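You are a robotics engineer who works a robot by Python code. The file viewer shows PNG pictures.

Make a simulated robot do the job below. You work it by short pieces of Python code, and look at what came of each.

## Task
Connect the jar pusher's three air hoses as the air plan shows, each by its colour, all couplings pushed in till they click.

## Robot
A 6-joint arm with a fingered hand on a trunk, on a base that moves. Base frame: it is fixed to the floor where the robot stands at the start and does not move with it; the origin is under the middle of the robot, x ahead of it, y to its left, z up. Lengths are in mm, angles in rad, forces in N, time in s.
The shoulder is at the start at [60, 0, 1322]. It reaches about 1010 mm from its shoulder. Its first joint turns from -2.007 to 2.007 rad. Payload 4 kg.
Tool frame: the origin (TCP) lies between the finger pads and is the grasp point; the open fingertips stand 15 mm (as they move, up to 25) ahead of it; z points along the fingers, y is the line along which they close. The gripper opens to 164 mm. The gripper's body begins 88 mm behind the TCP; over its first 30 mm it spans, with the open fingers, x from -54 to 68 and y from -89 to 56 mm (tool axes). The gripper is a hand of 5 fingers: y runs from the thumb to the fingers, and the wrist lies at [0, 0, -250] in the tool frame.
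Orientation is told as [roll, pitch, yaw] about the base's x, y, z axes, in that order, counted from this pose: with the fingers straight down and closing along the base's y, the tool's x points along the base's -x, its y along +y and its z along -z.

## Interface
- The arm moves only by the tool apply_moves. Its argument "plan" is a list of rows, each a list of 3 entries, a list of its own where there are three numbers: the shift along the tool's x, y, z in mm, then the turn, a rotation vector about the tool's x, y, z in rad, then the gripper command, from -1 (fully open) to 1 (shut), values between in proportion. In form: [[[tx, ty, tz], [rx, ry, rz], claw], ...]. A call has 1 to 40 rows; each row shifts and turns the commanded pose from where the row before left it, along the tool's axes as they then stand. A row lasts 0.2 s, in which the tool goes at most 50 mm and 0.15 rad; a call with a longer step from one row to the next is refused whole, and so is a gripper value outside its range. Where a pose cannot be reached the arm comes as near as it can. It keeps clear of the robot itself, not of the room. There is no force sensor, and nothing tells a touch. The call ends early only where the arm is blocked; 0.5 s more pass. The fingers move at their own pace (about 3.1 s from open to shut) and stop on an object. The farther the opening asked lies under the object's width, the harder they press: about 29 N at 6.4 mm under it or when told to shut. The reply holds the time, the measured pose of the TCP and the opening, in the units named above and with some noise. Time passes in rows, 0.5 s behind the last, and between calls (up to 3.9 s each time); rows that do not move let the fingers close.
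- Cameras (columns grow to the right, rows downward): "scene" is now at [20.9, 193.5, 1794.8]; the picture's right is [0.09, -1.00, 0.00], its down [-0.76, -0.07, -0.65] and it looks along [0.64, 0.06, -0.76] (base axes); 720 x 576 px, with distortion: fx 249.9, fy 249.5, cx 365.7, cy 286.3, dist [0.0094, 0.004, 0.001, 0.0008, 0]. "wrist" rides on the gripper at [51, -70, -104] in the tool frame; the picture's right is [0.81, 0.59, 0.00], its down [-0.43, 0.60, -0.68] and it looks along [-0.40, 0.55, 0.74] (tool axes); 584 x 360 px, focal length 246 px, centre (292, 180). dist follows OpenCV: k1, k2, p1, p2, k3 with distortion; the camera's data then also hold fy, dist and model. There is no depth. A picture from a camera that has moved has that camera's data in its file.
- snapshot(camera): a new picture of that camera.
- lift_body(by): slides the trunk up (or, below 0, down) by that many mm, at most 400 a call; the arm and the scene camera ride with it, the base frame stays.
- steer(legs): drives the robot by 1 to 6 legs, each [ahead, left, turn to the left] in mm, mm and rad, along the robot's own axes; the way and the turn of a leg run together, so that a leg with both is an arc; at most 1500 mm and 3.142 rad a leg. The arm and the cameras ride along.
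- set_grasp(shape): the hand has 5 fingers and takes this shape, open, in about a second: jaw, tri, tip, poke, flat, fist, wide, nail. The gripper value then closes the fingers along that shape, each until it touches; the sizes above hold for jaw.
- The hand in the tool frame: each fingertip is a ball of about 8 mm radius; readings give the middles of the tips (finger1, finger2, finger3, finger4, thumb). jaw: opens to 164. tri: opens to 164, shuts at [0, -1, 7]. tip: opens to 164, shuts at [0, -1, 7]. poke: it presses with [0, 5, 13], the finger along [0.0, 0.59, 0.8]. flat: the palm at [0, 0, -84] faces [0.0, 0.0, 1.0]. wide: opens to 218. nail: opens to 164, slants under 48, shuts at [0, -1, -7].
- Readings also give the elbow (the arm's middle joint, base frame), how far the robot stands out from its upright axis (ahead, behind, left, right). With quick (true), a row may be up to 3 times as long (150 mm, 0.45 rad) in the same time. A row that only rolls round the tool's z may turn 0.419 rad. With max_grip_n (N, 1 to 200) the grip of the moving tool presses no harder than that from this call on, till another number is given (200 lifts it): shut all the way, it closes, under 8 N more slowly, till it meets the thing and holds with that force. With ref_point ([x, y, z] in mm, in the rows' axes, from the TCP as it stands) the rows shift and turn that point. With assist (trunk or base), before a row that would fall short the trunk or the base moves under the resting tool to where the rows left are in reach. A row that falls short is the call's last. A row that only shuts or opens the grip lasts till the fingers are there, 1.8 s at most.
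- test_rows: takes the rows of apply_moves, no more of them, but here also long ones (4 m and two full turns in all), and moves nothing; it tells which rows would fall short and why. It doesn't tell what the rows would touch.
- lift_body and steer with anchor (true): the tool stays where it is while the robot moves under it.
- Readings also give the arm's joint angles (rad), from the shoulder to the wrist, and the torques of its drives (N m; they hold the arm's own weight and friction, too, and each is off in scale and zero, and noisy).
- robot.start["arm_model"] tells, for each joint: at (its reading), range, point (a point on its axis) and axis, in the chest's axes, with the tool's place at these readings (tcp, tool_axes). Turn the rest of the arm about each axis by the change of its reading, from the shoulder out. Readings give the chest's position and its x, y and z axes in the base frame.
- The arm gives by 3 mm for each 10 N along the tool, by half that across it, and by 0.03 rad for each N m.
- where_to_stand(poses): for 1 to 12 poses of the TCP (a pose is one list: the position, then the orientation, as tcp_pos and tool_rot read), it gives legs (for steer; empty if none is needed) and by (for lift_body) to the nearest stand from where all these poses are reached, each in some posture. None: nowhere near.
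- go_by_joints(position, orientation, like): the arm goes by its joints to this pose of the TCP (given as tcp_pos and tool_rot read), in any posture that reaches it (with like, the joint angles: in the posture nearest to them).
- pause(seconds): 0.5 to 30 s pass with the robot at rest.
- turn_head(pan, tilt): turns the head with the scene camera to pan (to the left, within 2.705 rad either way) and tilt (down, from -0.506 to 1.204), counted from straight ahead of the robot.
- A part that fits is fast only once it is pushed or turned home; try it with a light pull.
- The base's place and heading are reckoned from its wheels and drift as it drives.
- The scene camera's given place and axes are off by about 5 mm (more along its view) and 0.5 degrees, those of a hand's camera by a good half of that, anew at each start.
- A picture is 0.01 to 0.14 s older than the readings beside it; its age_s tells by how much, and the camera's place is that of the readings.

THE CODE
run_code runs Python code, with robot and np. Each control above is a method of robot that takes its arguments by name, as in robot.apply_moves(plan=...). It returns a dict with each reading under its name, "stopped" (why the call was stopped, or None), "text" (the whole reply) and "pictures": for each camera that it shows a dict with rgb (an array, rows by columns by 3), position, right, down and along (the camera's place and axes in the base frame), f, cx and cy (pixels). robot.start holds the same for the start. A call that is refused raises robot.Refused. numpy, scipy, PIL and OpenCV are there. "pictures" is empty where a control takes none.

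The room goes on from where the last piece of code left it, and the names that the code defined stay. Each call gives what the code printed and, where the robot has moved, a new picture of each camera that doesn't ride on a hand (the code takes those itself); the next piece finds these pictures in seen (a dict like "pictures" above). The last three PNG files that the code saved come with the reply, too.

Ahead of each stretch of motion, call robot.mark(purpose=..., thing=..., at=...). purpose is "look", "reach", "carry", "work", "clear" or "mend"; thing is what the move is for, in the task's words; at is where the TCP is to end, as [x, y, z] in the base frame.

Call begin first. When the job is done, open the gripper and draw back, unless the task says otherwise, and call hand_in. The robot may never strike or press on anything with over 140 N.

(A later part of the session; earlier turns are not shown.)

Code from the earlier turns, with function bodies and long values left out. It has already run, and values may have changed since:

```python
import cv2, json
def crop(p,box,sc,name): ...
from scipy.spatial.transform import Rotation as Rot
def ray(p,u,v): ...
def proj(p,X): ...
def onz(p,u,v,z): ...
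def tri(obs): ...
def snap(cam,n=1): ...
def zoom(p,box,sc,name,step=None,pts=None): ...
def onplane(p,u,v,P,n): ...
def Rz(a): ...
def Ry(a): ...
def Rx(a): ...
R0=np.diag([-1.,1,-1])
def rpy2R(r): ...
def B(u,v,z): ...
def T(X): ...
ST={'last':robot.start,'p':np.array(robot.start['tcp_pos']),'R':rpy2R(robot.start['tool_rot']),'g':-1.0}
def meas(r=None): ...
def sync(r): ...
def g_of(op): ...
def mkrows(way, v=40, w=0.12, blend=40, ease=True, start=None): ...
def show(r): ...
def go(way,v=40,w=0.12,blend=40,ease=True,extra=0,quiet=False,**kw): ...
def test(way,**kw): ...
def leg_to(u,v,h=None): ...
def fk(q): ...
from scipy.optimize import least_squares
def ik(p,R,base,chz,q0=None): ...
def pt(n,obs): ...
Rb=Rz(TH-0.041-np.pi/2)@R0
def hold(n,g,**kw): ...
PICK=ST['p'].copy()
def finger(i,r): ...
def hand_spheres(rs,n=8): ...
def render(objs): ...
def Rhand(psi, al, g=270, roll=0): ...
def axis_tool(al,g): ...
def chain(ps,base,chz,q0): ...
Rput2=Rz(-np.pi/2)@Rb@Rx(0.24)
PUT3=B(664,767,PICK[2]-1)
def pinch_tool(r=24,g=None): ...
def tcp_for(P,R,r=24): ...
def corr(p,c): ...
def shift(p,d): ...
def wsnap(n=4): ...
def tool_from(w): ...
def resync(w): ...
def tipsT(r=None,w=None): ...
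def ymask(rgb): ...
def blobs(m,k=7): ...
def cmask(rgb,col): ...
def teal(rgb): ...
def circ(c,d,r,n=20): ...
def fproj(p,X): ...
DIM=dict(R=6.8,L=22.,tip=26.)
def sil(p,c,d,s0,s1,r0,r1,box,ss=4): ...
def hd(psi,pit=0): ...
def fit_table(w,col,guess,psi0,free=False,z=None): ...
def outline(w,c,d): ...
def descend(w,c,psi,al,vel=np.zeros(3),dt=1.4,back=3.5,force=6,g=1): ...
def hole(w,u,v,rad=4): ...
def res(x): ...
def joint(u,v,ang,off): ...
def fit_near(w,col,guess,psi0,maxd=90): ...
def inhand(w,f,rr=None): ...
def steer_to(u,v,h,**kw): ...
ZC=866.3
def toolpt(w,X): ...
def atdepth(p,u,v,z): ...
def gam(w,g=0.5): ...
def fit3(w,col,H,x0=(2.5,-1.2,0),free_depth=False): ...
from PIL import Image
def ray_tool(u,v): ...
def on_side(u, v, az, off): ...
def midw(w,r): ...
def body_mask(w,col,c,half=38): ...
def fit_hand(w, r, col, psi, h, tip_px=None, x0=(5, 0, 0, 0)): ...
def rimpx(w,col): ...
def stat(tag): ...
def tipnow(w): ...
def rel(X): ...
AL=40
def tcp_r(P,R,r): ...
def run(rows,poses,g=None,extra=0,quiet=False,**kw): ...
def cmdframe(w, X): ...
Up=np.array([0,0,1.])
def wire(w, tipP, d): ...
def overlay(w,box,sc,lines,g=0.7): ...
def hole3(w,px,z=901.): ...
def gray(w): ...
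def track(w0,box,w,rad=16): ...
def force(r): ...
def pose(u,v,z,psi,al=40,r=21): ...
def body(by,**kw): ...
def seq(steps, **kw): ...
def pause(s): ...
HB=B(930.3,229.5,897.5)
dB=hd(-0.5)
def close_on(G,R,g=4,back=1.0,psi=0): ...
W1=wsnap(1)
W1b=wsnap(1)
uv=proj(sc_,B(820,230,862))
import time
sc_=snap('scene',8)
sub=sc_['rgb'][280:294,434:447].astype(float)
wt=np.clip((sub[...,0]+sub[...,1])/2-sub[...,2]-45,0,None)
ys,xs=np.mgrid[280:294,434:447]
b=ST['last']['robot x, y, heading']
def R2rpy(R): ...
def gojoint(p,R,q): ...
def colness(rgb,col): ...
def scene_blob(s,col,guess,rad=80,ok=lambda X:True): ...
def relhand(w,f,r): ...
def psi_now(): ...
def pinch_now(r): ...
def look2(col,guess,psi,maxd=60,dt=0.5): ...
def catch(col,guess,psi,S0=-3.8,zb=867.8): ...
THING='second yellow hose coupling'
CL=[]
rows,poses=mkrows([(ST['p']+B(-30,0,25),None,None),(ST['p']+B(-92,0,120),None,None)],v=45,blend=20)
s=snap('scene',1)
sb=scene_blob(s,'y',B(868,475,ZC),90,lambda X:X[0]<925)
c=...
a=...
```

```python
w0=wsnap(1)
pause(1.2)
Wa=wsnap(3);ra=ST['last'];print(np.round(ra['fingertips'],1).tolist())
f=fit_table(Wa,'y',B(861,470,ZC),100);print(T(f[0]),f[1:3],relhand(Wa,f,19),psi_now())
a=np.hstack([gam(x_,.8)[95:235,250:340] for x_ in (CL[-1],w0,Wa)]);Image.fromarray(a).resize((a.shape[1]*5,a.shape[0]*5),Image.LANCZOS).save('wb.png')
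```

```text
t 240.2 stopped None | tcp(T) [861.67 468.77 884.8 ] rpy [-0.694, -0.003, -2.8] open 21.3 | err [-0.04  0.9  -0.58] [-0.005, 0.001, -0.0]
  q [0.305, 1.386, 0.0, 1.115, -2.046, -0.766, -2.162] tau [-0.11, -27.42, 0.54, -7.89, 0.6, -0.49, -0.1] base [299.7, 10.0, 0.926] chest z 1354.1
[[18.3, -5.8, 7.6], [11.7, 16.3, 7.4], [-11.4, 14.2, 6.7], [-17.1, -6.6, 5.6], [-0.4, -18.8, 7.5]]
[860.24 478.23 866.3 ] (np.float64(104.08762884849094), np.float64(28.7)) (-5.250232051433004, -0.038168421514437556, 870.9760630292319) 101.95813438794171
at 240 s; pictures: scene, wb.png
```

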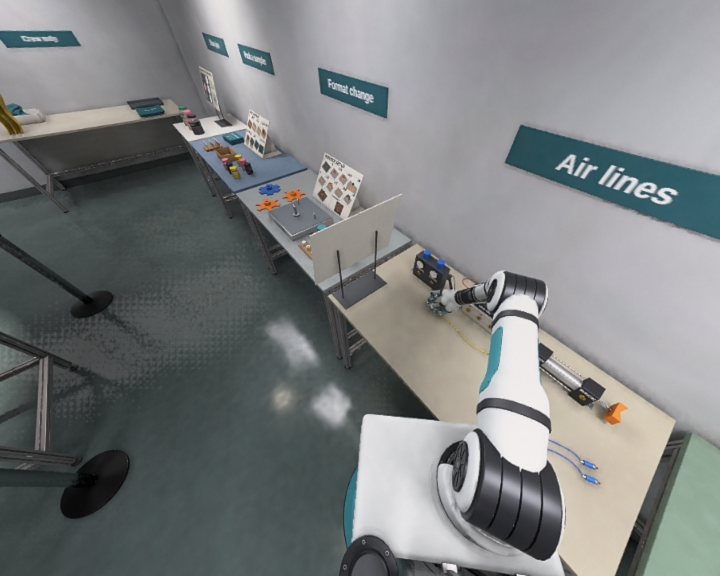

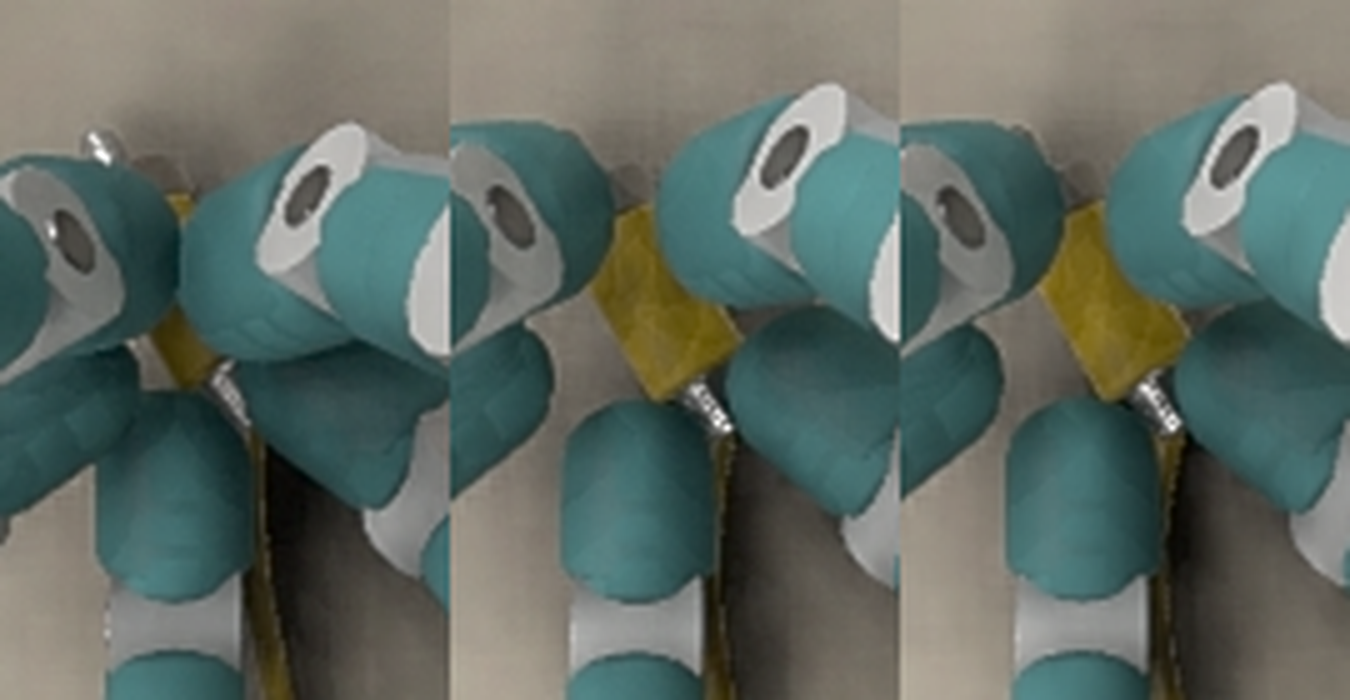

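```python
s,l,z=relhand(Wa,f,19);ps=f[1];R=Rhand(ps,AL);P0=pinch_now(19)
G=P0+hd(ps)*(-1.5-s)+hd(ps+90)*l;G[2]=867.3
robot.mark(purpose='reach',thing=THING,at=tcp_r(G,R,20).tolist())
seq([(tcp_r(P0+Up*5,ST['R'],21),None,g_of(27)),(tcp_r(G+Up*11,R,20),R,g_of(24)),(tcp_r(G+Up*11,R,20),R,g_of(24)),(tcp_r(G+Up*5.5,R,20),R,g_of(24)),(tcp_r(G+Up*2,R,20),R,g_of(24)),(tcp_r(G,R,20),R,g_of(24))],max_grip_n=6)
Wa=wsnap(3);ra=ST['last'];print(np.round(ra['fingertips'],1).tolist())
f=fit_table(Wa,'y',f[0],ps);print(T(f[0]),f[1:3],relhand(Wa,f,20),inhand(Wa,f))
zoom(gam(Wa,0.8),(245,100,345,230),7,'wb.png',pts=outline(Wa,f[0],hd(f[1])))
```

```text
t 241.9 stopped None | tcp(T) [861.16 472.48 883.2 ] rpy [-0.696, 0.0, -2.763] open 23.5 | err [0.74 0.41 0.14] [-0.002, -0.001, -0.0]
  q [0.304, 1.408, 0.0, 1.072, -2.077, -0.794, -2.157] tau [-0.84, -26.3, 0.44, -8.15, 0.59, -0.07, -0.08] base [299.6, 10.0, 0.926] chest z 1354.1
[[19.1, -5.4, 7.4], [11.9, 15.8, 5.7], [-12.9, 15.5, 5.5], [-18.2, -5.6, 6.2], [-0.4, -20.3, 7.8]]
[860.52 477.46 866.3 ] (np.float64(104.96622028135758), np.float64(14.2)) (-2.7114213552411432, 0.8461865820991858, 868.5711943428569) {'ahead_of_rear': -3.2, 'left': 0.3, 'tipz': 870.0}
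at 242 s; pictures: scene, wb.png
```

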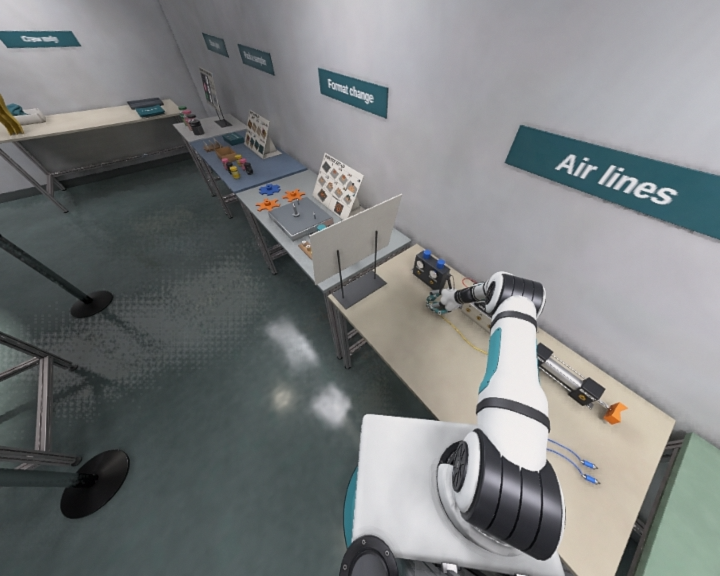

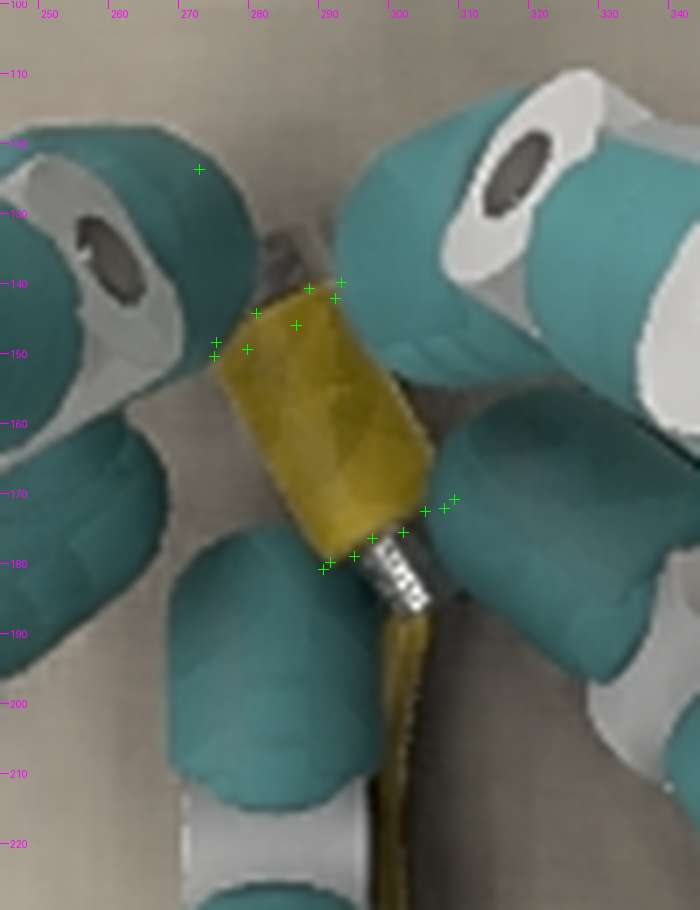

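```python
robot.mark(purpose='carry',thing='second yellow hose coupling to valve port B',at=(ST['p']-hd(95)*30+Up*34).tolist())
go([(ST['p']-hd(100)*5+Up*10,None,None),(ST['p']-hd(95)*30+Up*34,None,None)],v=14,blend=8)
Wb=wsnap(3);rb=ST['last'];print(np.round(rb['fingertips'],1).tolist())
a=np.hstack([gam(x_,.8)[100:235,250:340] for x_ in (Wa,Wb)]);Image.fromarray(a).resize((a.shape[1]*7,a.shape[0]*7),Image.LANCZOS).save('wb.png')
```

```text
t 243.4 stopped None | tcp(T) [864.44 442.68 916.  ] rpy [-0.699, 0.003, -2.765] open 23.5 | err [ 1.4   0.5  -1.06] [0.002, -0.002, -0.002]
  q [0.347, 1.297, 0.0, 1.21, -2.075, -0.803, -2.208] tau [-0.48, -26.65, 0.4, -8.2, 0.51, -0.56, -0.05] base [299.7, 10.1, 0.926] chest z 1354.1
[[19.1, -5.4, 7.4], [11.2, 17.1, 7.4], [-12.1, 15.9, 5.6], [-18.2, -5.6, 6.2], [-0.4, -20.3, 7.8]]
at 243 s; pictures: scene, wb.png
```

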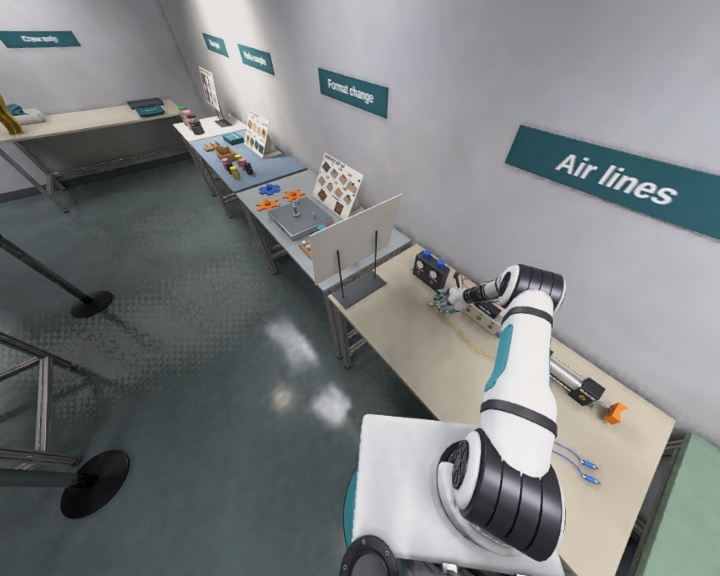

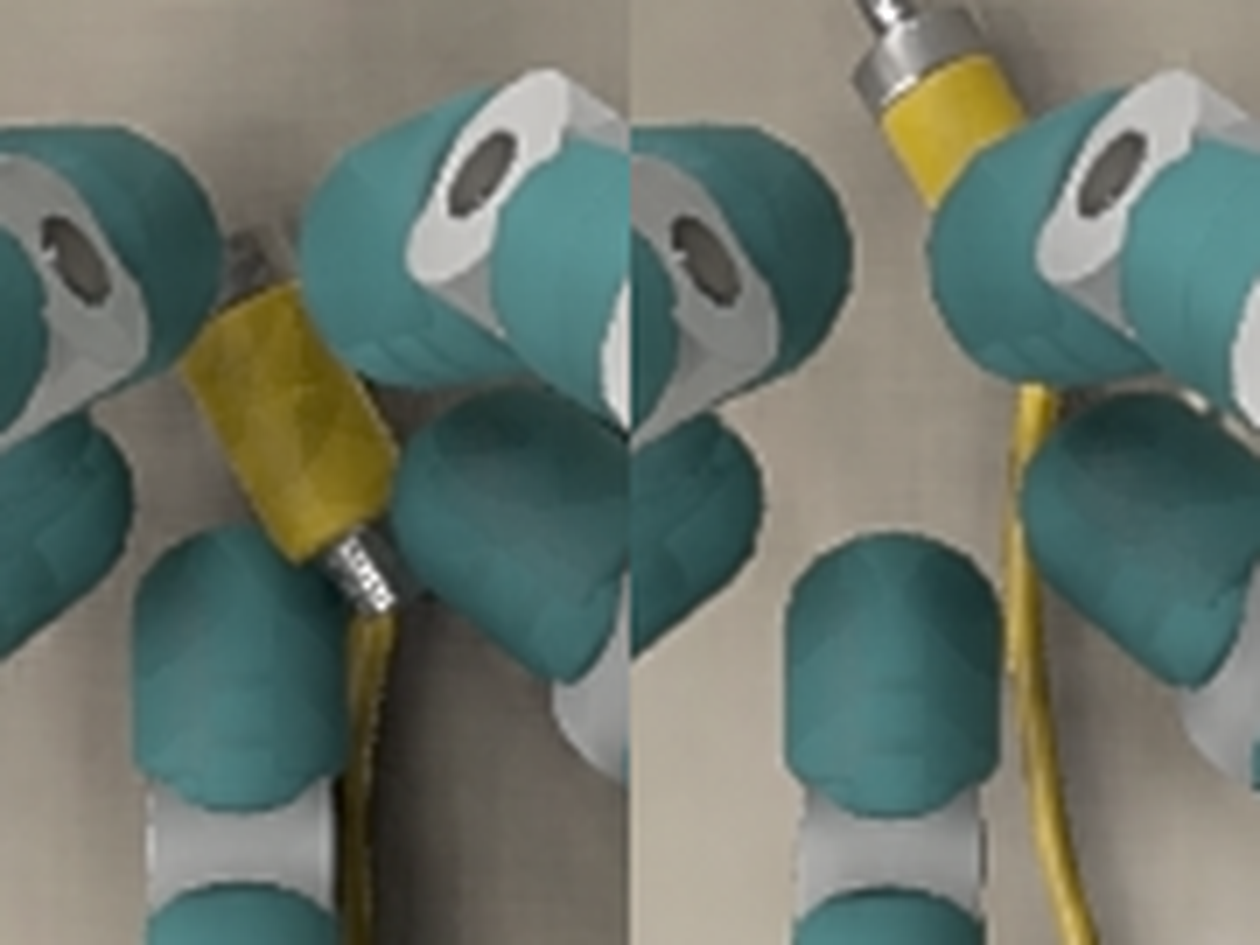

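```python
r=ST['last'];b=r['robot x, y, heading'];chz=r['chest position'][2]
def fkw(q,b,chz):
    p,R,pts=fk(q);Rb_=Rz(b[2]);return Rb_@p+[b[0],b[1],chz],Rb_@R
def jpath(q0,q1,b,chz,n=10):
    for t in np.linspace(0,1,n+1):
        q=q0+(q1-q0)*t;p,R=fkw(q,b,chz);F=R@np.array([0,-np.cos(np.radians(AL)),np.sin(np.radians(AL))]);P=p+R@np.array([0,10,6.]);F_=T(F)
        print('%.1f'%t,'pinch',T(P).round(0),'tip',T(P+F*42).round(0),'head %.0f pitch %.0f roll %.0f'%(np.degrees(np.arctan2(F_[1],F_[0])),np.degrees(np.arcsin(F_[2])),np.degrees(np.arcsin(R[2,0]))))
q0=np.array(r['joint angles'])
RinB=Rhand(-0.5,AL);pend=B(932,230,899)-dB*55+Up*4-RinB@np.array([0,10,6.])
q1,e,l,_=ik(pend,RinB,b,chz,[0.2,1.0,0,1.6,-2.1,0.45,-0.6]);print(q0,q1.round(2),e,l)
jpath(q0,q1,b,chz)
f=fit_near(wsnap(2),'y',B(860,477,ZC),104);print(T(f[0]),f[1:3])
```

```text
[ 0.35  1.3   0.    1.21 -2.08 -0.8  -2.21] [ 0.27  1.05  0.    1.9  -2.46  0.54 -0.18] 0.0 0.41
0.0 pinch [863. 433. 908.] tip [853. 473. 908.] head 104 pitch 0 roll 0
0.1 pinch [865. 411. 889.] tip [862. 452. 884.] head 93 pitch -6 roll -4
0.2 pinch [866. 387. 874.] tip [871. 428. 865.] head 82 pitch -12 roll -5
0.3 pinch [867. 363. 864.] tip [880. 401. 852.] head 71 pitch -17 roll -4
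0.4 pinch [868. 340. 857.] tip [889. 374. 843.] head 59 pitch -20 roll -2
0.5 pinch [870. 317. 855.] tip [897. 345. 841.] head 47 pitch -20 roll 1
0.6 pinch [872. 295. 857.] tip [904. 318. 844.] head 35 pitch -19 roll 3
0.7 pinch [874. 275. 863.] tip [910. 292. 852.] head 25 pitch -16 roll 5
0.8 pinch [875. 258. 873.] tip [915. 268. 865.] head 15 pitch -11 roll 5
0.9 pinch [877. 243. 886.] tip [918. 248. 882.] head 7 pitch -6 roll 4
1.0 pinch [877. 230. 903.] tip [919. 230. 903.] head -1 pitch -0 roll 0
[861.86 474.28 866.3 ] (np.float64(108.68120174699479), np.float64(40.0))
at 243 s; pictures: none, as the robot has not moved
```

```python
PT=np.array([0,10,6.])
def wrist_path(qa,qb,Pa,Pb,b,chz,n,bulge=np.zeros(3),dq=(np.zeros(3),np.zeros(3)),Ra=None,Rb=None):
    out=[];q=qa.copy()
    ts=np.cumsum(np.r_[.35,.7,np.ones(n-4),.7,.35]);ts/=ts[-1]
    # model errors at the two ends, blended
    pa,Ram=fkw(qa,b,chz);pb,Rbm=fkw(qb,b,chz);Ea=Rot.from_matrix(Ra@Ram.T).as_rotvec();Eb=Rot.from_matrix(Rb@Rbm.T).as_rotvec()
    for t in ts:
        P=Pa+(Pb-Pa)*t+bulge*np.sin(np.pi*t);q[4:]=qa[4:]+(qb[4:]-qa[4:])*t
        def f(x):
            qq=q.copy();qq[[0,1,3]]=x;p,R=fkw(qq,b,chz);return p+R@PT-P
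        q[[0,1,3]]=least_squares(f,q[[0,1,3]]).x;p,R=fkw(q,b,chz);R=Rot.from_rotvec(Ea*(1-t)+Eb*t).as_matrix()@R
        out.append((P-R@PT,R,q.copy()))
    return out
Pa=ST['p']+ST['R']@PT;Pb=pend+RinB@PT
path=wrist_path(q0,q1,Pa,Pb,b,chz,19,bulge=B(-8,0,12),Ra=ST['R'],Rb=RinB)
rows=[];pp,RR=ST['p'],ST['R']
for p,R,q in path:
    rows.append([(RR.T@(p-pp)).tolist(),Rot.from_matrix(RR.T@R).as_rotvec().tolist(),ST['g']]);pp,RR=p,R
    F=R@np.array([0,-np.cos(np.radians(AL)),np.sin(np.radians(AL))]);F_=T(F)
    print(q.round(2),'tip',T(p+R@PT+42*F).round(0),'head %.0f pitch %.0f'%(np.degrees(np.arctan2(F_[1],F_[0])),np.degrees(np.arcsin(F_[2]))),'step %.0f %.3f'%(np.linalg.norm(rows[-1][0]),np.linalg.norm(rows[-1][1])))
print(robot.test_rows(plan=rows)['text'])
```

```text
[ 0.34  1.29  0.    1.22 -2.08 -0.78 -2.17] tip [855. 475. 906.] head 102 pitch -1 step 4 0.038
[ 0.33  1.26  0.    1.27 -2.1  -0.72 -2.08] tip [857. 467. 905.] head 98 pitch -4 step 8 0.092
[ 0.33  1.21  0.    1.34 -2.12 -0.64 -1.97] tip [861. 455. 905.] head 92 pitch -7 step 12 0.129
[ 0.32  1.17  0.    1.4  -2.14 -0.56 -1.85] tip [865. 443. 904.] head 86 pitch -10 step 12 0.125
[ 0.31  1.13  0.    1.46 -2.17 -0.48 -1.73] tip [869. 429. 904.] head 79 pitch -13 step 12 0.122
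[ 0.3   1.1   0.    1.51 -2.19 -0.41 -1.61] tip [874. 416. 904.] head 72 pitch -16 step 12 0.120
[ 0.29  1.07  0.    1.56 -2.21 -0.33 -1.49] tip [878. 401. 903.] head 66 pitch -17 step 12 0.118
[ 0.29  1.05  0.    1.61 -2.23 -0.25 -1.37] tip [882. 387. 903.] head 59 pitch -18 step 12 0.116
[ 0.28  1.03  0.    1.65 -2.25 -0.17 -1.26] tip [887. 372. 903.] head 52 pitch -19 step 12 0.114
[ 0.27  1.02  0.    1.69 -2.28 -0.09 -1.14] tip [891. 357. 903.] head 45 pitch -18 step 13 0.113
[ 0.27  1.01  0.    1.73 -2.3  -0.01 -1.02] tip [895. 341. 903.] head 39 pitch -17 step 13 0.111
[ 0.26  1.    0.    1.76 -2.32  0.07 -0.9 ] tip [899. 326. 903.] head 32 pitch -16 step 13 0.110
[ 0.26  1.    0.    1.79 -2.34  0.15 -0.78] tip [903. 310. 903.] head 26 pitch -14 step 13 0.109
[ 0.26  1.    0.    1.82 -2.37  0.23 -0.66] tip [907. 294. 904.] head 20 pitch -11 step 13 0.109
[ 0.26  1.01  0.    1.84 -2.39  0.3  -0.55] tip [911. 278. 903.] head 15 pitch -9 step 13 0.108
[ 0.26  1.02  0.    1.87 -2.41  0.38 -0.43] tip [914. 262. 903.] head 10 pitch -6 step 13 0.108
[ 0.26  1.03  0.    1.89 -2.43  0.46 -0.31] tip [916. 247. 903.] head 5 pitch -3 step 13 0.107
[ 0.27  1.05  0.    1.9  -2.45  0.52 -0.23] tip [918. 236. 903.] head 1 pitch -1 step 9 0.075
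[ 0.27  1.05  0.    1.9  -2.46  0.54 -0.18] tip [919. 230. 903.] head -1 pitch -0 step 5 0.038
every row is in reach
fingertips at the last pose, as now bent (base frame): [[854.0, 328.0, 912.0], [836.0, 334.0, 898.0], [833.0, 356.0, 899.0], [849.0, 365.0, 913.0], [862.0, 348.0, 921.0]]
at 243 s; pictures: scene
```

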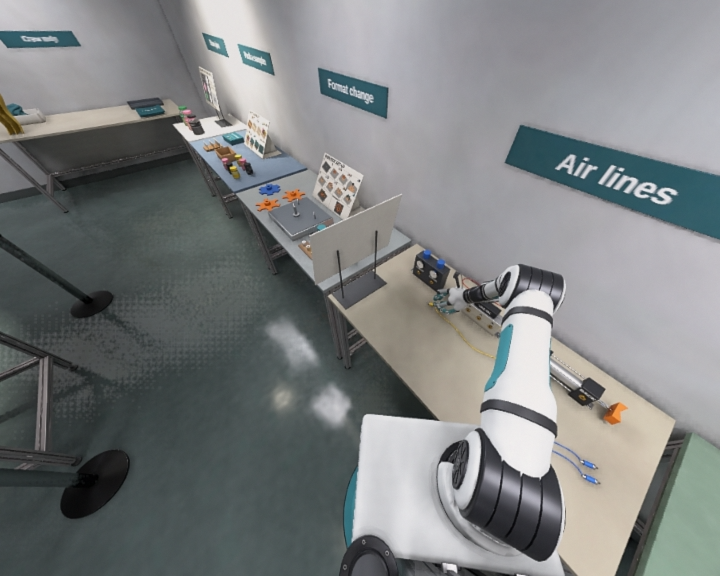

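```python
def land(col,S0,lo,hi,zb=867.8,r=23.5,tries=2):
    for it in range(tries+1):
        w=wsnap(2);CL.append(w);g_=pinch_now(r)+hd(psi_now())*13;g_[2]=ZC
        f=fit_table(w,col,g_,psi_now());s,l,z=relhand(w,f,r);dy=f[1]-psi_now();print('landed s %.1f left %.1f z %.1f yaw %.1f cost %.0f'%(s,l,z,dy,f[2]))
        if f[2]>90 or abs(l)>14 or abs(s)>25: return None
        if lo<s<hi and abs(l)<1.6 and abs(dy)<8: return f
        if it==tries: return None
        R=Rhand(f[1],AL);P0=pinch_now(r);G=P0+hd(f[1])*(S0-s)+hd(f[1]+90)*l;lift=3 if abs(l)<3.5 else 10
        go([(tcp_r(P0+Up*lift,ST['R'],r),None,None),(tcp_r(G+Up*lift,R,r),R,None),(tcp_r(G,R,r),R,None)],v=10,w=0.13,blend=1.5,ease=False,quiet=True)
CL=[];w=wsnap(2);f=fit_near(w,'y',B(861,476,ZC),105);ps=106.
R=Rhand(ps,AL);G=cmdframe(w,f[0])-hd(ps)*(DIM['L']/2+1.6);G[2]=867.6;print(T(G))
robot.mark(purpose='reach',thing=THING,at=tcp_r(G,R,23.5).tolist())
rows,poses=mkrows([(tcp_r(G+Up*12-hd(ps)*2,R,23.5),R,None),(tcp_r(G,R,23.5),R,None)],v=14,w=0.13,blend=6)
run(rows,poses,g=g_of(31),quiet=True)
f=land('y',-2.3,-3.1,-1.3)
held=False
if f is not None:
    ps=psi_now();p0=ST['p'].copy();g=g_of(8)
    robot.mark(purpose='carry',thing='second yellow hose coupling to valve port B',at=pend.tolist())
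    seq([(p0-hd(ps)*0.3-Up*0.3,None,g),(p0-hd(ps)*4.5-Up*1.5,None,g),(p0-hd(ps)*7-Up*1.5,None,g),(p0-hd(ps)*10+Up*3,None,g),(p0-hd(ps-4)*17+Up*13,None,g),(p0-hd(ps-7)*25+Up*23,None,g),(p0-hd(ps-8)*29+Up*28,None,g)],max_grip_n=30)
    w=wsnap(1);CL.append(w);ft=np.array(ST['last']['fingertips']);print(ft.round(1).tolist());held=ft[1,0]-ft[2,0]>17
a=np.hstack([gam(x_,.8)[85:225,250:340] for x_ in CL]);k=min(6,1500//a.shape[1]);Image.fromarray(a).resize((a.shape[1]*k,a.shape[0]*k),Image.LANCZOS).save('wb.png')
```

```text
[863.26 460.36 867.6 ]
landed s -2.3 left 0.7 z 868.9 yaw 0.2 cost 22
t 251.7 stopped None | tcp(T) [864.46 442.07 911.  ] rpy [-0.701, 0.002, -2.732] open 16.0 | err [-0.06  0.75 -2.18] [0.003, -0.001, -0.003]
  q [0.349, 1.319, 0.0, 1.173, -2.105, -0.829, -2.208] tau [0.05, -27.01, 0.49, -8.16, 0.55, -0.63, -0.09] base [299.6, 10.0, 0.926] chest z 1354.1
[[10.5, -3.6, 4.0], [8.9, 9.2, 4.9], [-10.3, 11.5, 4.2], [-9.3, -2.6, 3.7], [-0.4, -12.4, 4.2]]
at 252 s; pictures: scene, wb.png
```

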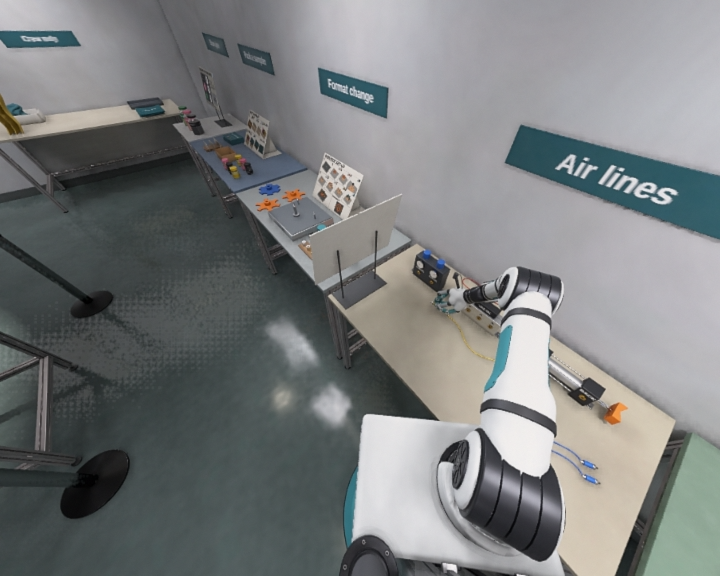

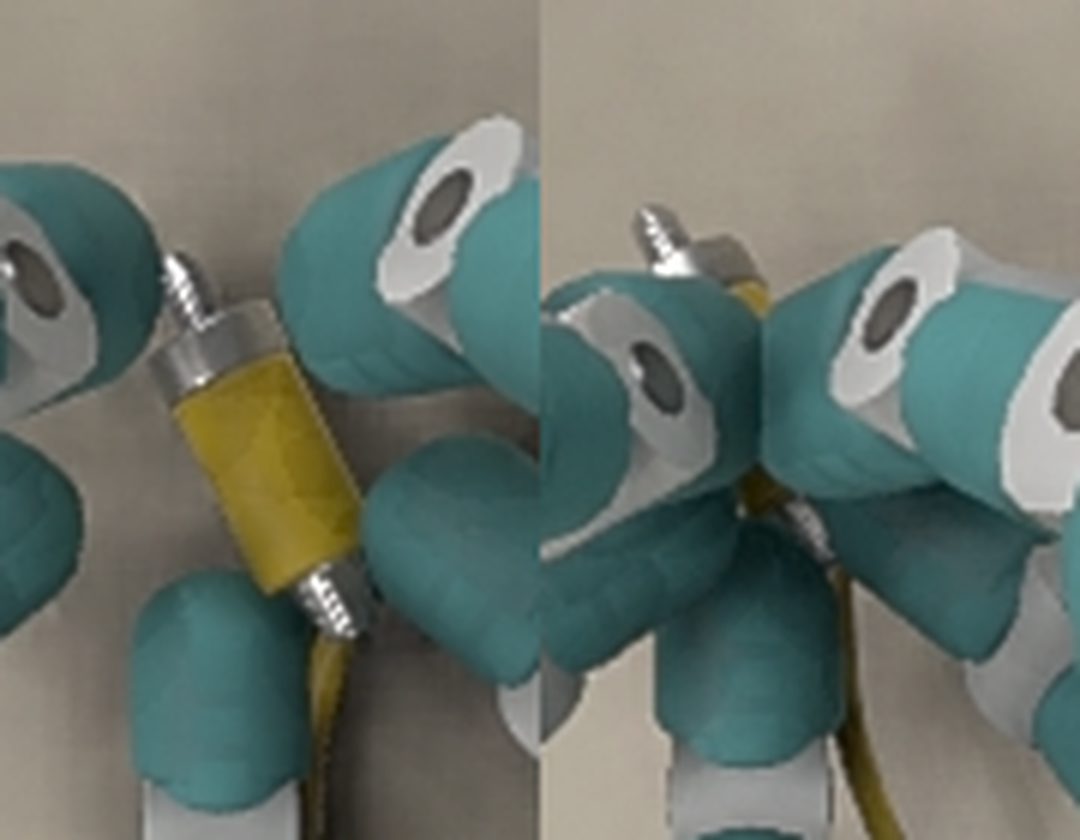

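```python
r=ST['last'];b=r['robot x, y, heading'];chz=r['chest position'][2];q0=np.array(r['joint angles'])
RinB=Rhand(-4.5,AL);Pb=B(932,229,899)-dB*54+Up*6;pend=Pb-RinB@PT
q1,e,l,_=ik(pend,RinB,b,chz,q1)
path=wrist_path(q0,q1,ST['p']+ST['R']@PT,Pb,b,chz,19,bulge=B(-8,0,12),Ra=ST['R'],Rb=RinB)
robot.mark(purpose='carry',thing='second yellow hose coupling to valve port B',at=pend.tolist())
seq([(p,R,ST['g']) for p,R,q in path])
Wb=wsnap(3);rb=ST['last'];print(np.round(rb['fingertips'],1).tolist())
zoom(gam(Wb,0.8),(230,70,340,210),7,'wb.png')
```

```text
t 256.1 stopped None | tcp(T) [882.34 230.33 915.9 ] rpy [-0.701, -0.002, 1.628] open 16.0 | err [ 0.54  1.16 -0.12] [0.002, -0.003, 0.003]
  q [0.26, 1.044, 0.0, 1.906, -2.365, 0.553, -0.206] tau [-0.53, -22.29, 0.28, -4.42, -0.08, 0.99, -0.07] base [299.6, 10.1, 0.926] chest z 1354.1
[[10.9, -4.7, 5.1], [8.9, 9.2, 4.9], [-10.3, 11.5, 4.2], [-9.3, -2.6, 3.7], [-0.4, -12.4, 4.2]]
at 256 s; pictures: scene, wb.png
```

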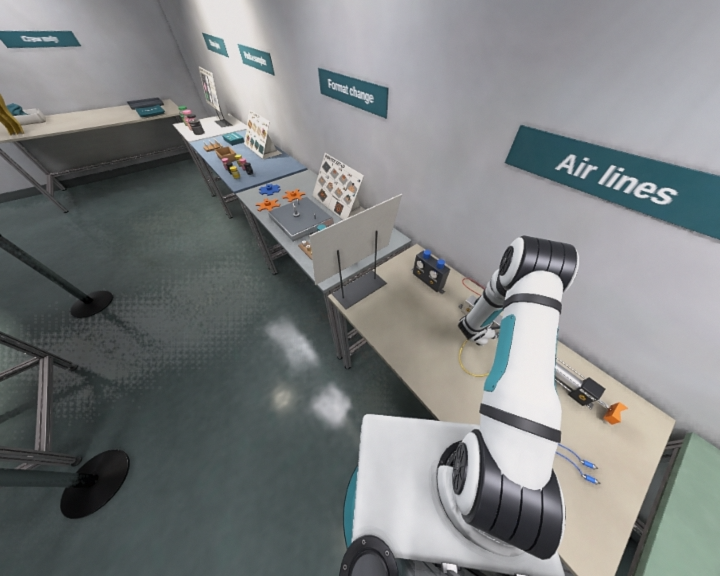

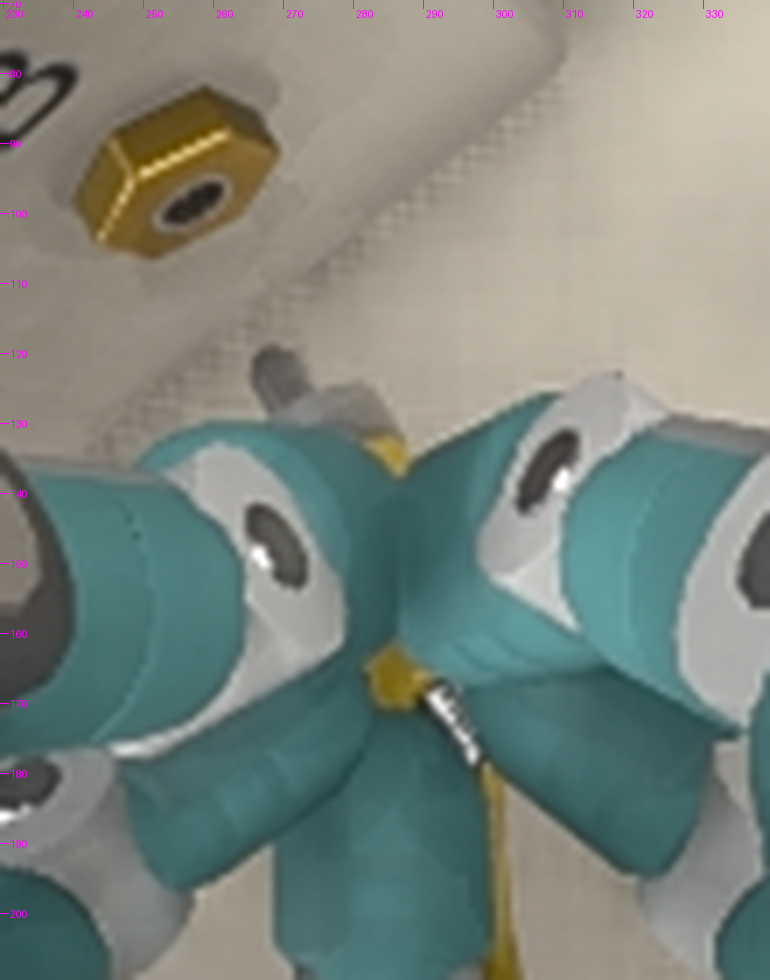

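```python
print('CL',CL,'THING',THING,'HB',HB,'dB',dB,'RinB',RinB,'Up',Up,'Rb',Rb,'PICK',PICK,T(PICK),'PUT3',T(PUT3),Rput2)
```

```text
CL [{'position': array([ 844.59,  589.05, 1008.49]), 'right': array([ 0.92, -0.08, -0.37]), 'down': array([-0.03, -0.99,  0.13]), 'along': array([-0.38, -0.11, -0.92]), 'f': 246.0, 'cx': 292.0, 'cy': 180.0, 'age_s': 0.053, 'rgb': array([[[ 40,  40,  37],
        [ 38,  36,  35],
        [ 34,  33,  32],
        ...,
        [ 62,  60,  56],
        [ 61,  60,  56],
        [ 61,  60,  56]],

       [[ 38,  38,  36],
        [ 37,  36,  34],
        [ 32,  30,  27],
        ...,
        [ 62,  60,  57],
        [ 62,  60,  56],
        [ 63,  60,  58]],

       [[ 37,  35,  34],
        [ 32,  30,  27],
        [ 42,  38,  32],
        ...,
        [ 62,  60,  56],
        [ 62,  60,  56],
        [ 62,  60,  58]],

       ...,

       [[150, 156, 162],
        [152, 158, 164],
        [152, 157, 163],
        ...,
        [125, 119, 110],
        [125, 119, 109],
        [126, 119, 109]],

       [[150, 156, 162],
        [149, 155, 160],
        [144, 150, 156],
        ...,
        [126, 120, 112],
        [126, 120, 110],
        [125, 118, 108]],

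       [[150, 158, 163],
        [146, 153, 158],
        [142, 148, 154],
        ...,
        [126, 120, 110],
        [126, 119, 110],
        [123, 116, 106]]], shape=(360, 584, 3), dtype=uint8), 'raw': {'position': array([ 842.9,  588.4, 1011.2]), 'right': array([ 0.92, -0.09, -0.38]), 'down': array([-0.04, -0.99,  0.14]), 'along': array([-0.39, -0.11, -0.92]), 'f': 246.0, 'cx': 292.0, 'cy': 180.0, 'age_s': 0.053, 'rgb': array([[[ 40,  40,  37],
        [ 38,  36,  35],
        [ 34,  33,  32],
        ...,
        [ 62,  60,  56],
        [ 61,  60,  56],
        [ 61,  60,  56]],

       [[ 38,  38,  36],
        [ 37,  36,  34],
        [ 32,  30,  27],
        ...,
        [ 62,  60,  57],
        [ 62,  60,  56],
        [ 63,  60,  58]],

       [[ 37,  35,  34],
        [ 32,  30,  27],
        [ 42,  38,  32],
        ...,
        [ 62,  60,  56],
        [ 62,  60,  56],
        [ 62,  60,  58]],

       ...,

       [[150, 156, 162],
        [152, 158, 164],
        [152, 157, 163],
        ...,
        [125, 119, 110],
        [125, 119, 109],
        [126, 119, 109]],

       [[150, 156, 162],
        [149, 155, 160],
        [144, 150, 156],
        ...,
        [126, 120, 112],
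        [126, 120, 110],
        [125, 118, 108]],

       [[150, 158, 163],
        [146, 153, 158],
        [142, 148, 154],
        ...,
        [126, 120, 110],
        [126, 119, 110],
        [123, 116, 106]]], shape=(360, 584, 3), dtype=uint8)}, 'tcp': (array([789.5, 581.2, 886. ]), array([[ 0.92,  0.31, -0.26],
       [ 0.4 , -0.7 ,  0.59],
       [ 0.  , -0.64, -0.77]]))}, {'position': array([ 851.99,  563.64, 1034.89]), 'right': array([ 0.92, -0.08, -0.37]), 'down': array([-0.03, -0.99,  0.13]), 'along': array([-0.38, -0.11, -0.92]), 'f': 246.0, 'cx': 292.0, 'cy': 180.0, 'age_s': 0.046, 'rgb': array([[[116, 109, 108],
        [ 88,  82,  79],
        [162, 155, 151],
        ...,
        [155, 145, 130],
        [157, 147, 132],
        [158, 147, 132]],

       [[117, 110, 109],
        [ 73,  67,  64],
        [122, 116, 113],
        ...,
        [153, 144, 128],
        [156, 145, 130],
        [156, 144, 129]],

       [[117, 110, 110],
        [102,  96,  94],
        [125, 119, 116],
        ...,
        [156, 146, 130],
        [157, 147, 131],
        [158, 146, 131]],

       ...,

       [[145, 151, 156],
        [148, 153, 159],
        [151, 155, 162],
        ...,
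        [159, 154, 149],
        [158, 152, 147],
        [157, 152, 146]],

       [[146, 152, 158],
        [148, 153, 159],
        [142, 147, 153],
        ...,
        [197, 193, 191],
        [190, 186, 184],
        [185, 180, 178]],

       [[142, 149, 156],
        [145, 150, 157],
        [143, 149, 155],
        ...,
        [240, 237, 237],
        [237, 234, 234],
        [230, 226, 226]]], shape=(360, 584, 3), dtype=uint8), 'raw': {'position': array([ 850.3,  563. , 1037.6]), 'right': array([ 0.92, -0.09, -0.38]), 'down': array([-0.04, -0.99,  0.14]), 'along': array([-0.39, -0.11, -0.92]), 'f': 246.0, 'cx': 292.0, 'cy': 180.0, 'age_s': 0.046, 'rgb': array([[[116, 109, 108],
        [ 88,  82,  79],
        [162, 155, 151],
        ...,
        [155, 145, 130],
        [157, 147, 132],
        [158, 147, 132]],

       [[117, 110, 109],
        [ 73,  67,  64],
        [122, 116, 113],
        ...,
        [153, 144, 128],
        [156, 145, 130],
        [156, 144, 129]],

       [[117, 110, 110],
        [102,  96,  94],
        [125, 119, 116],
        ...,
        [156, 146, 130],
        [157, 147, 131],
        [158, 146, 131]],

       ...,

       [[145, 151, 156],
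        [148, 153, 159],
        [151, 155, 162],
        ...,
        [159, 154, 149],
        [158, 152, 147],
        [157, 152, 146]],

       [[146, 152, 158],
        [148, 153, 159],
        [142, 147, 153],
        ...,
        [197, 193, 191],
        [190, 186, 184],
        [185, 180, 178]],

       [[142, 149, 156],
        [145, 150, 157],
        [143, 149, 155],
        ...,
        [240, 237, 237],
        [237, 234, 234],
        [230, 226, 226]]], shape=(360, 584, 3), dtype=uint8)}, 'tcp': (array([798.2, 552.8, 911. ]), array([[ 0.92,  0.31, -0.26],
       [ 0.4 , -0.7 ,  0.59],
       [ 0.  , -0.64, -0.76]]))}] THING second yellow hose coupling HB [891.65 350.84 897.5 ] dB [0.99 0.12 0.  ] RinB [[ 0.05 -0.76  0.64]
 [-1.   -0.04  0.03]
 [ 0.   -0.64 -0.77]] Up [0. 0. 1.] Rb [[-0.09  1.    0.  ]
 [ 1.    0.09  0.  ]
 [ 0.    0.   -1.  ]] PICK [ 733.03  335.17 1296.  ] [ 771.  235. 1296.] PUT3 [ 664.  767. 1295.] [[ 1.    0.09 -0.02]
 [ 0.09 -0.97  0.24]
 [ 0.   -0.24 -0.97]]
at 256 s; pictures: none, as the robot has not moved
```

```python
w=wsnap(4);W0=w
zoom(gam(w,0.7),(200,60,360,220),6,'a.png')
zoom(gam(w,0.7),(0,0,584,360),2,'b.png')
show(ST['last'])
```

```text
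t 256.1 stopped None | tcp(T) [882.34 230.33 915.9 ] rpy [-0.701, -0.002, 1.628] open 16.0 | err [ 0.54  1.16 -0.12] [0.002, -0.003, 0.003]
  q [0.26, 1.044, 0.0, 1.906, -2.365, 0.553, -0.206] tau [-0.53, -22.29, 0.28, -4.42, -0.08, 0.99, -0.07] base [299.6, 10.1, 0.926] chest z 1354.1
at 259 s; pictures: a.png, b.png
```

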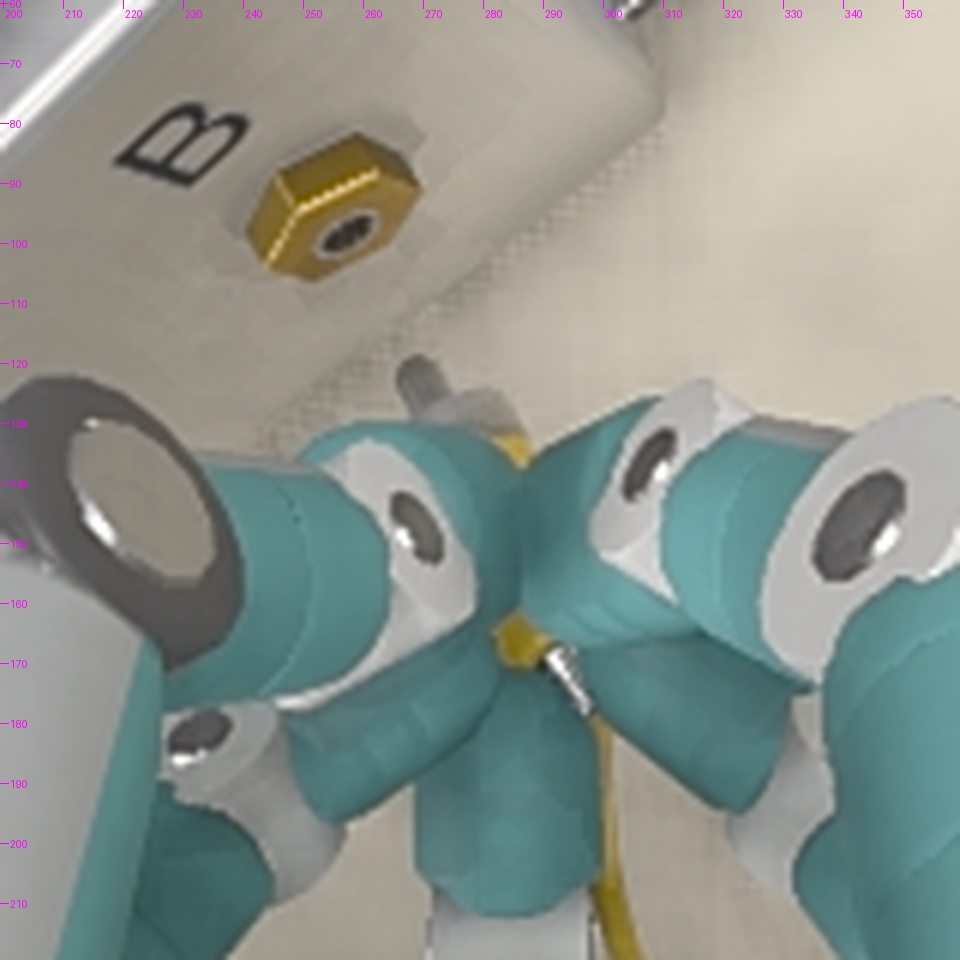

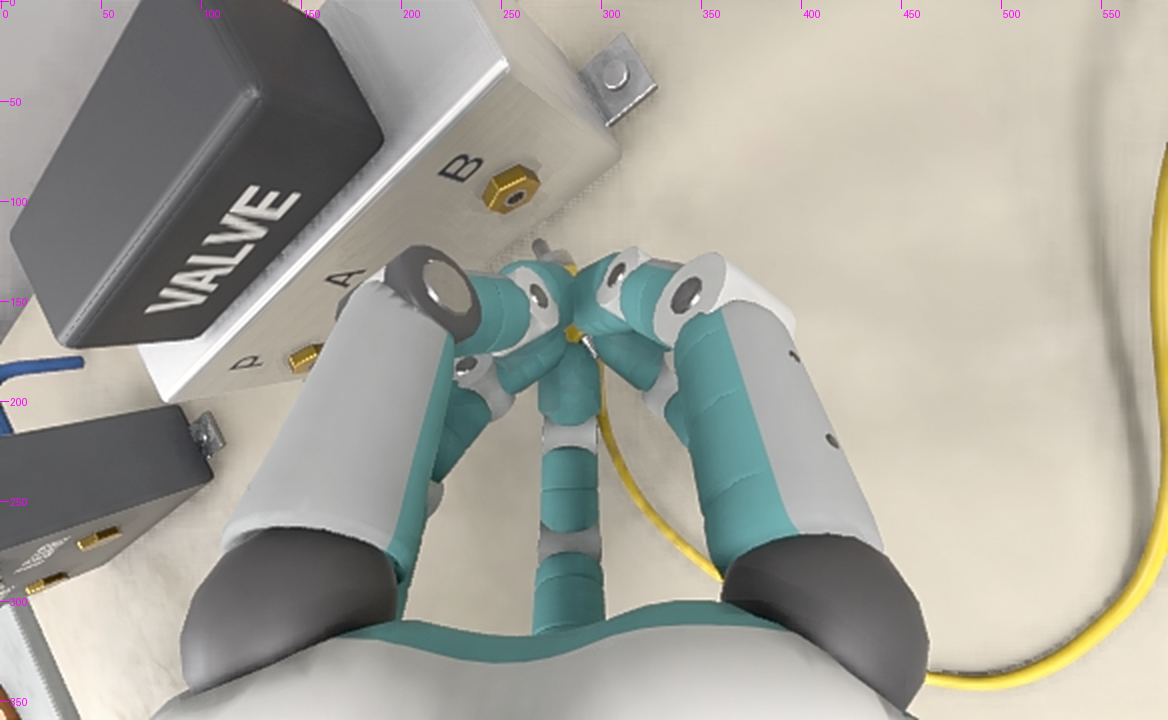

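```python
Lf=hd(89.5)
P1=ST['p']+dB*12+Lf*0.8
robot.mark(purpose='carry',thing=THING,at=(P1+dB*5).tolist())
go([(P1,None,None)],v=8,max_grip_n=30)
w=wsnap(4);W1=w
zoom(gam(w,0.7),(220,70,320,170),9,'a.png')
print(np.round(ST['last']['fingertips'],1).tolist())
```

```text
t 260.0 stopped None | tcp(T) [892.57 229.87 916.6 ] rpy [-0.701, 0.0, 1.628] open 16.0 | err [-1.24  0.    0.58] [0.0, -0.003, 0.003]
  q [0.272, 1.049, 0.0, 1.874, -2.351, 0.534, -0.236] tau [-0.15, -22.97, 0.41, -4.97, -0.17, 0.94, -0.03] base [299.6, 10.1, 0.926] chest z 1354.1
[[10.9, -4.7, 5.1], [8.5, 9.0, 5.1], [-10.3, 11.5, 4.2], [-9.3, -2.6, 3.7], [-0.4, -12.4, 4.2]]
at 261 s; pictures: scene, a.png
```

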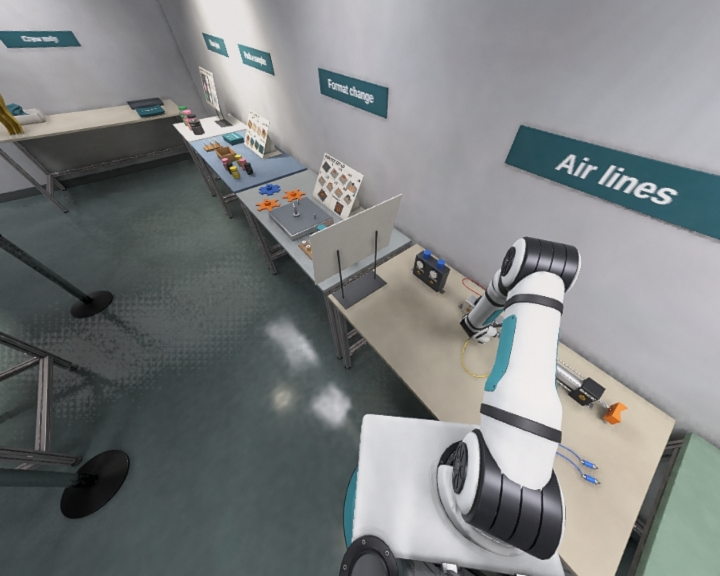

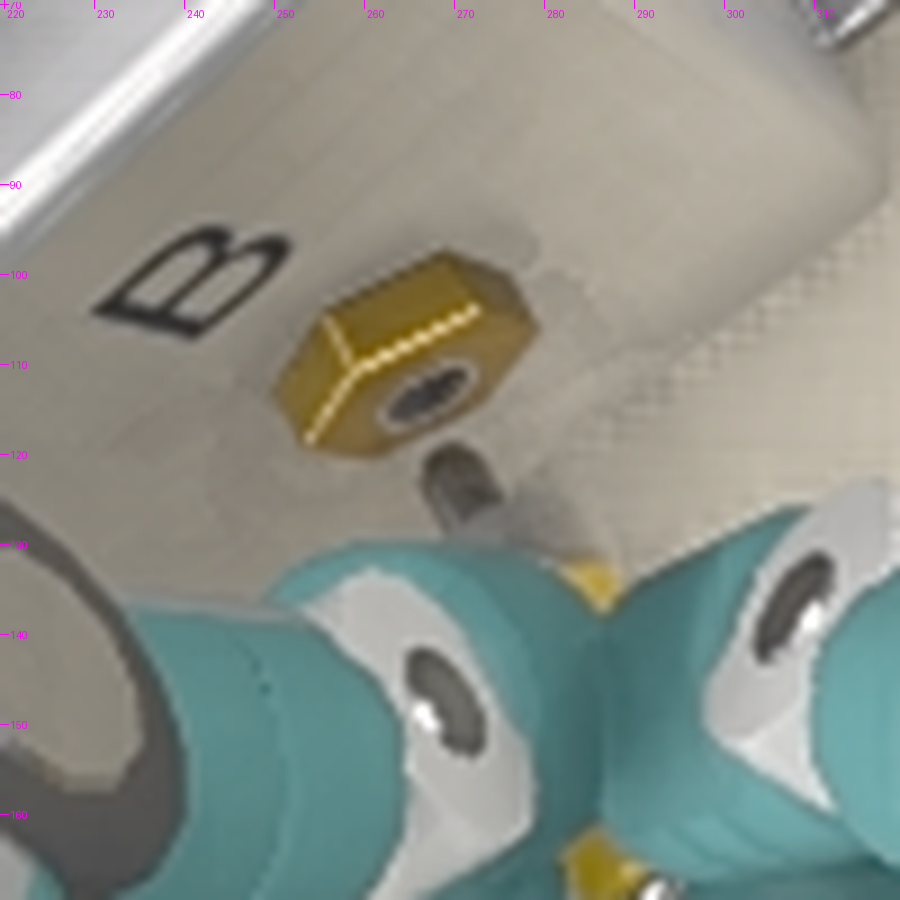

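```python
robot.mark(purpose='work',thing=THING,at=(ST['p']+dB*12).tolist())
go([(ST['p']+dB*6.5,None,None)],v=4,max_grip_n=30)
w=wsnap(4);W2=w
zoom(gam(w,0.7),(220,70,320,170),9,'a.png')
print(np.round(ST['last']['fingertips'],1).tolist())
```

```text
t 261.7 stopped None | tcp(T) [899.29 231.09 915.6 ] rpy [-0.701, 0.0, 1.628] open 16.0 | err [-1.01  1.28 -0.42] [0.0, -0.003, 0.003]
  q [0.278, 1.058, 0.0, 1.854, -2.339, 0.524, -0.255] tau [0.16, -23.38, 0.39, -5.68, -0.09, 1.07, -0.13] base [299.6, 10.1, 0.926] chest z 1354.1
[[10.9, -4.7, 5.1], [8.5, 9.0, 5.1], [-10.3, 11.5, 4.2], [-9.3, -2.6, 3.7], [-0.4, -12.4, 4.2]]
at 262 s; pictures: scene, a.png
```

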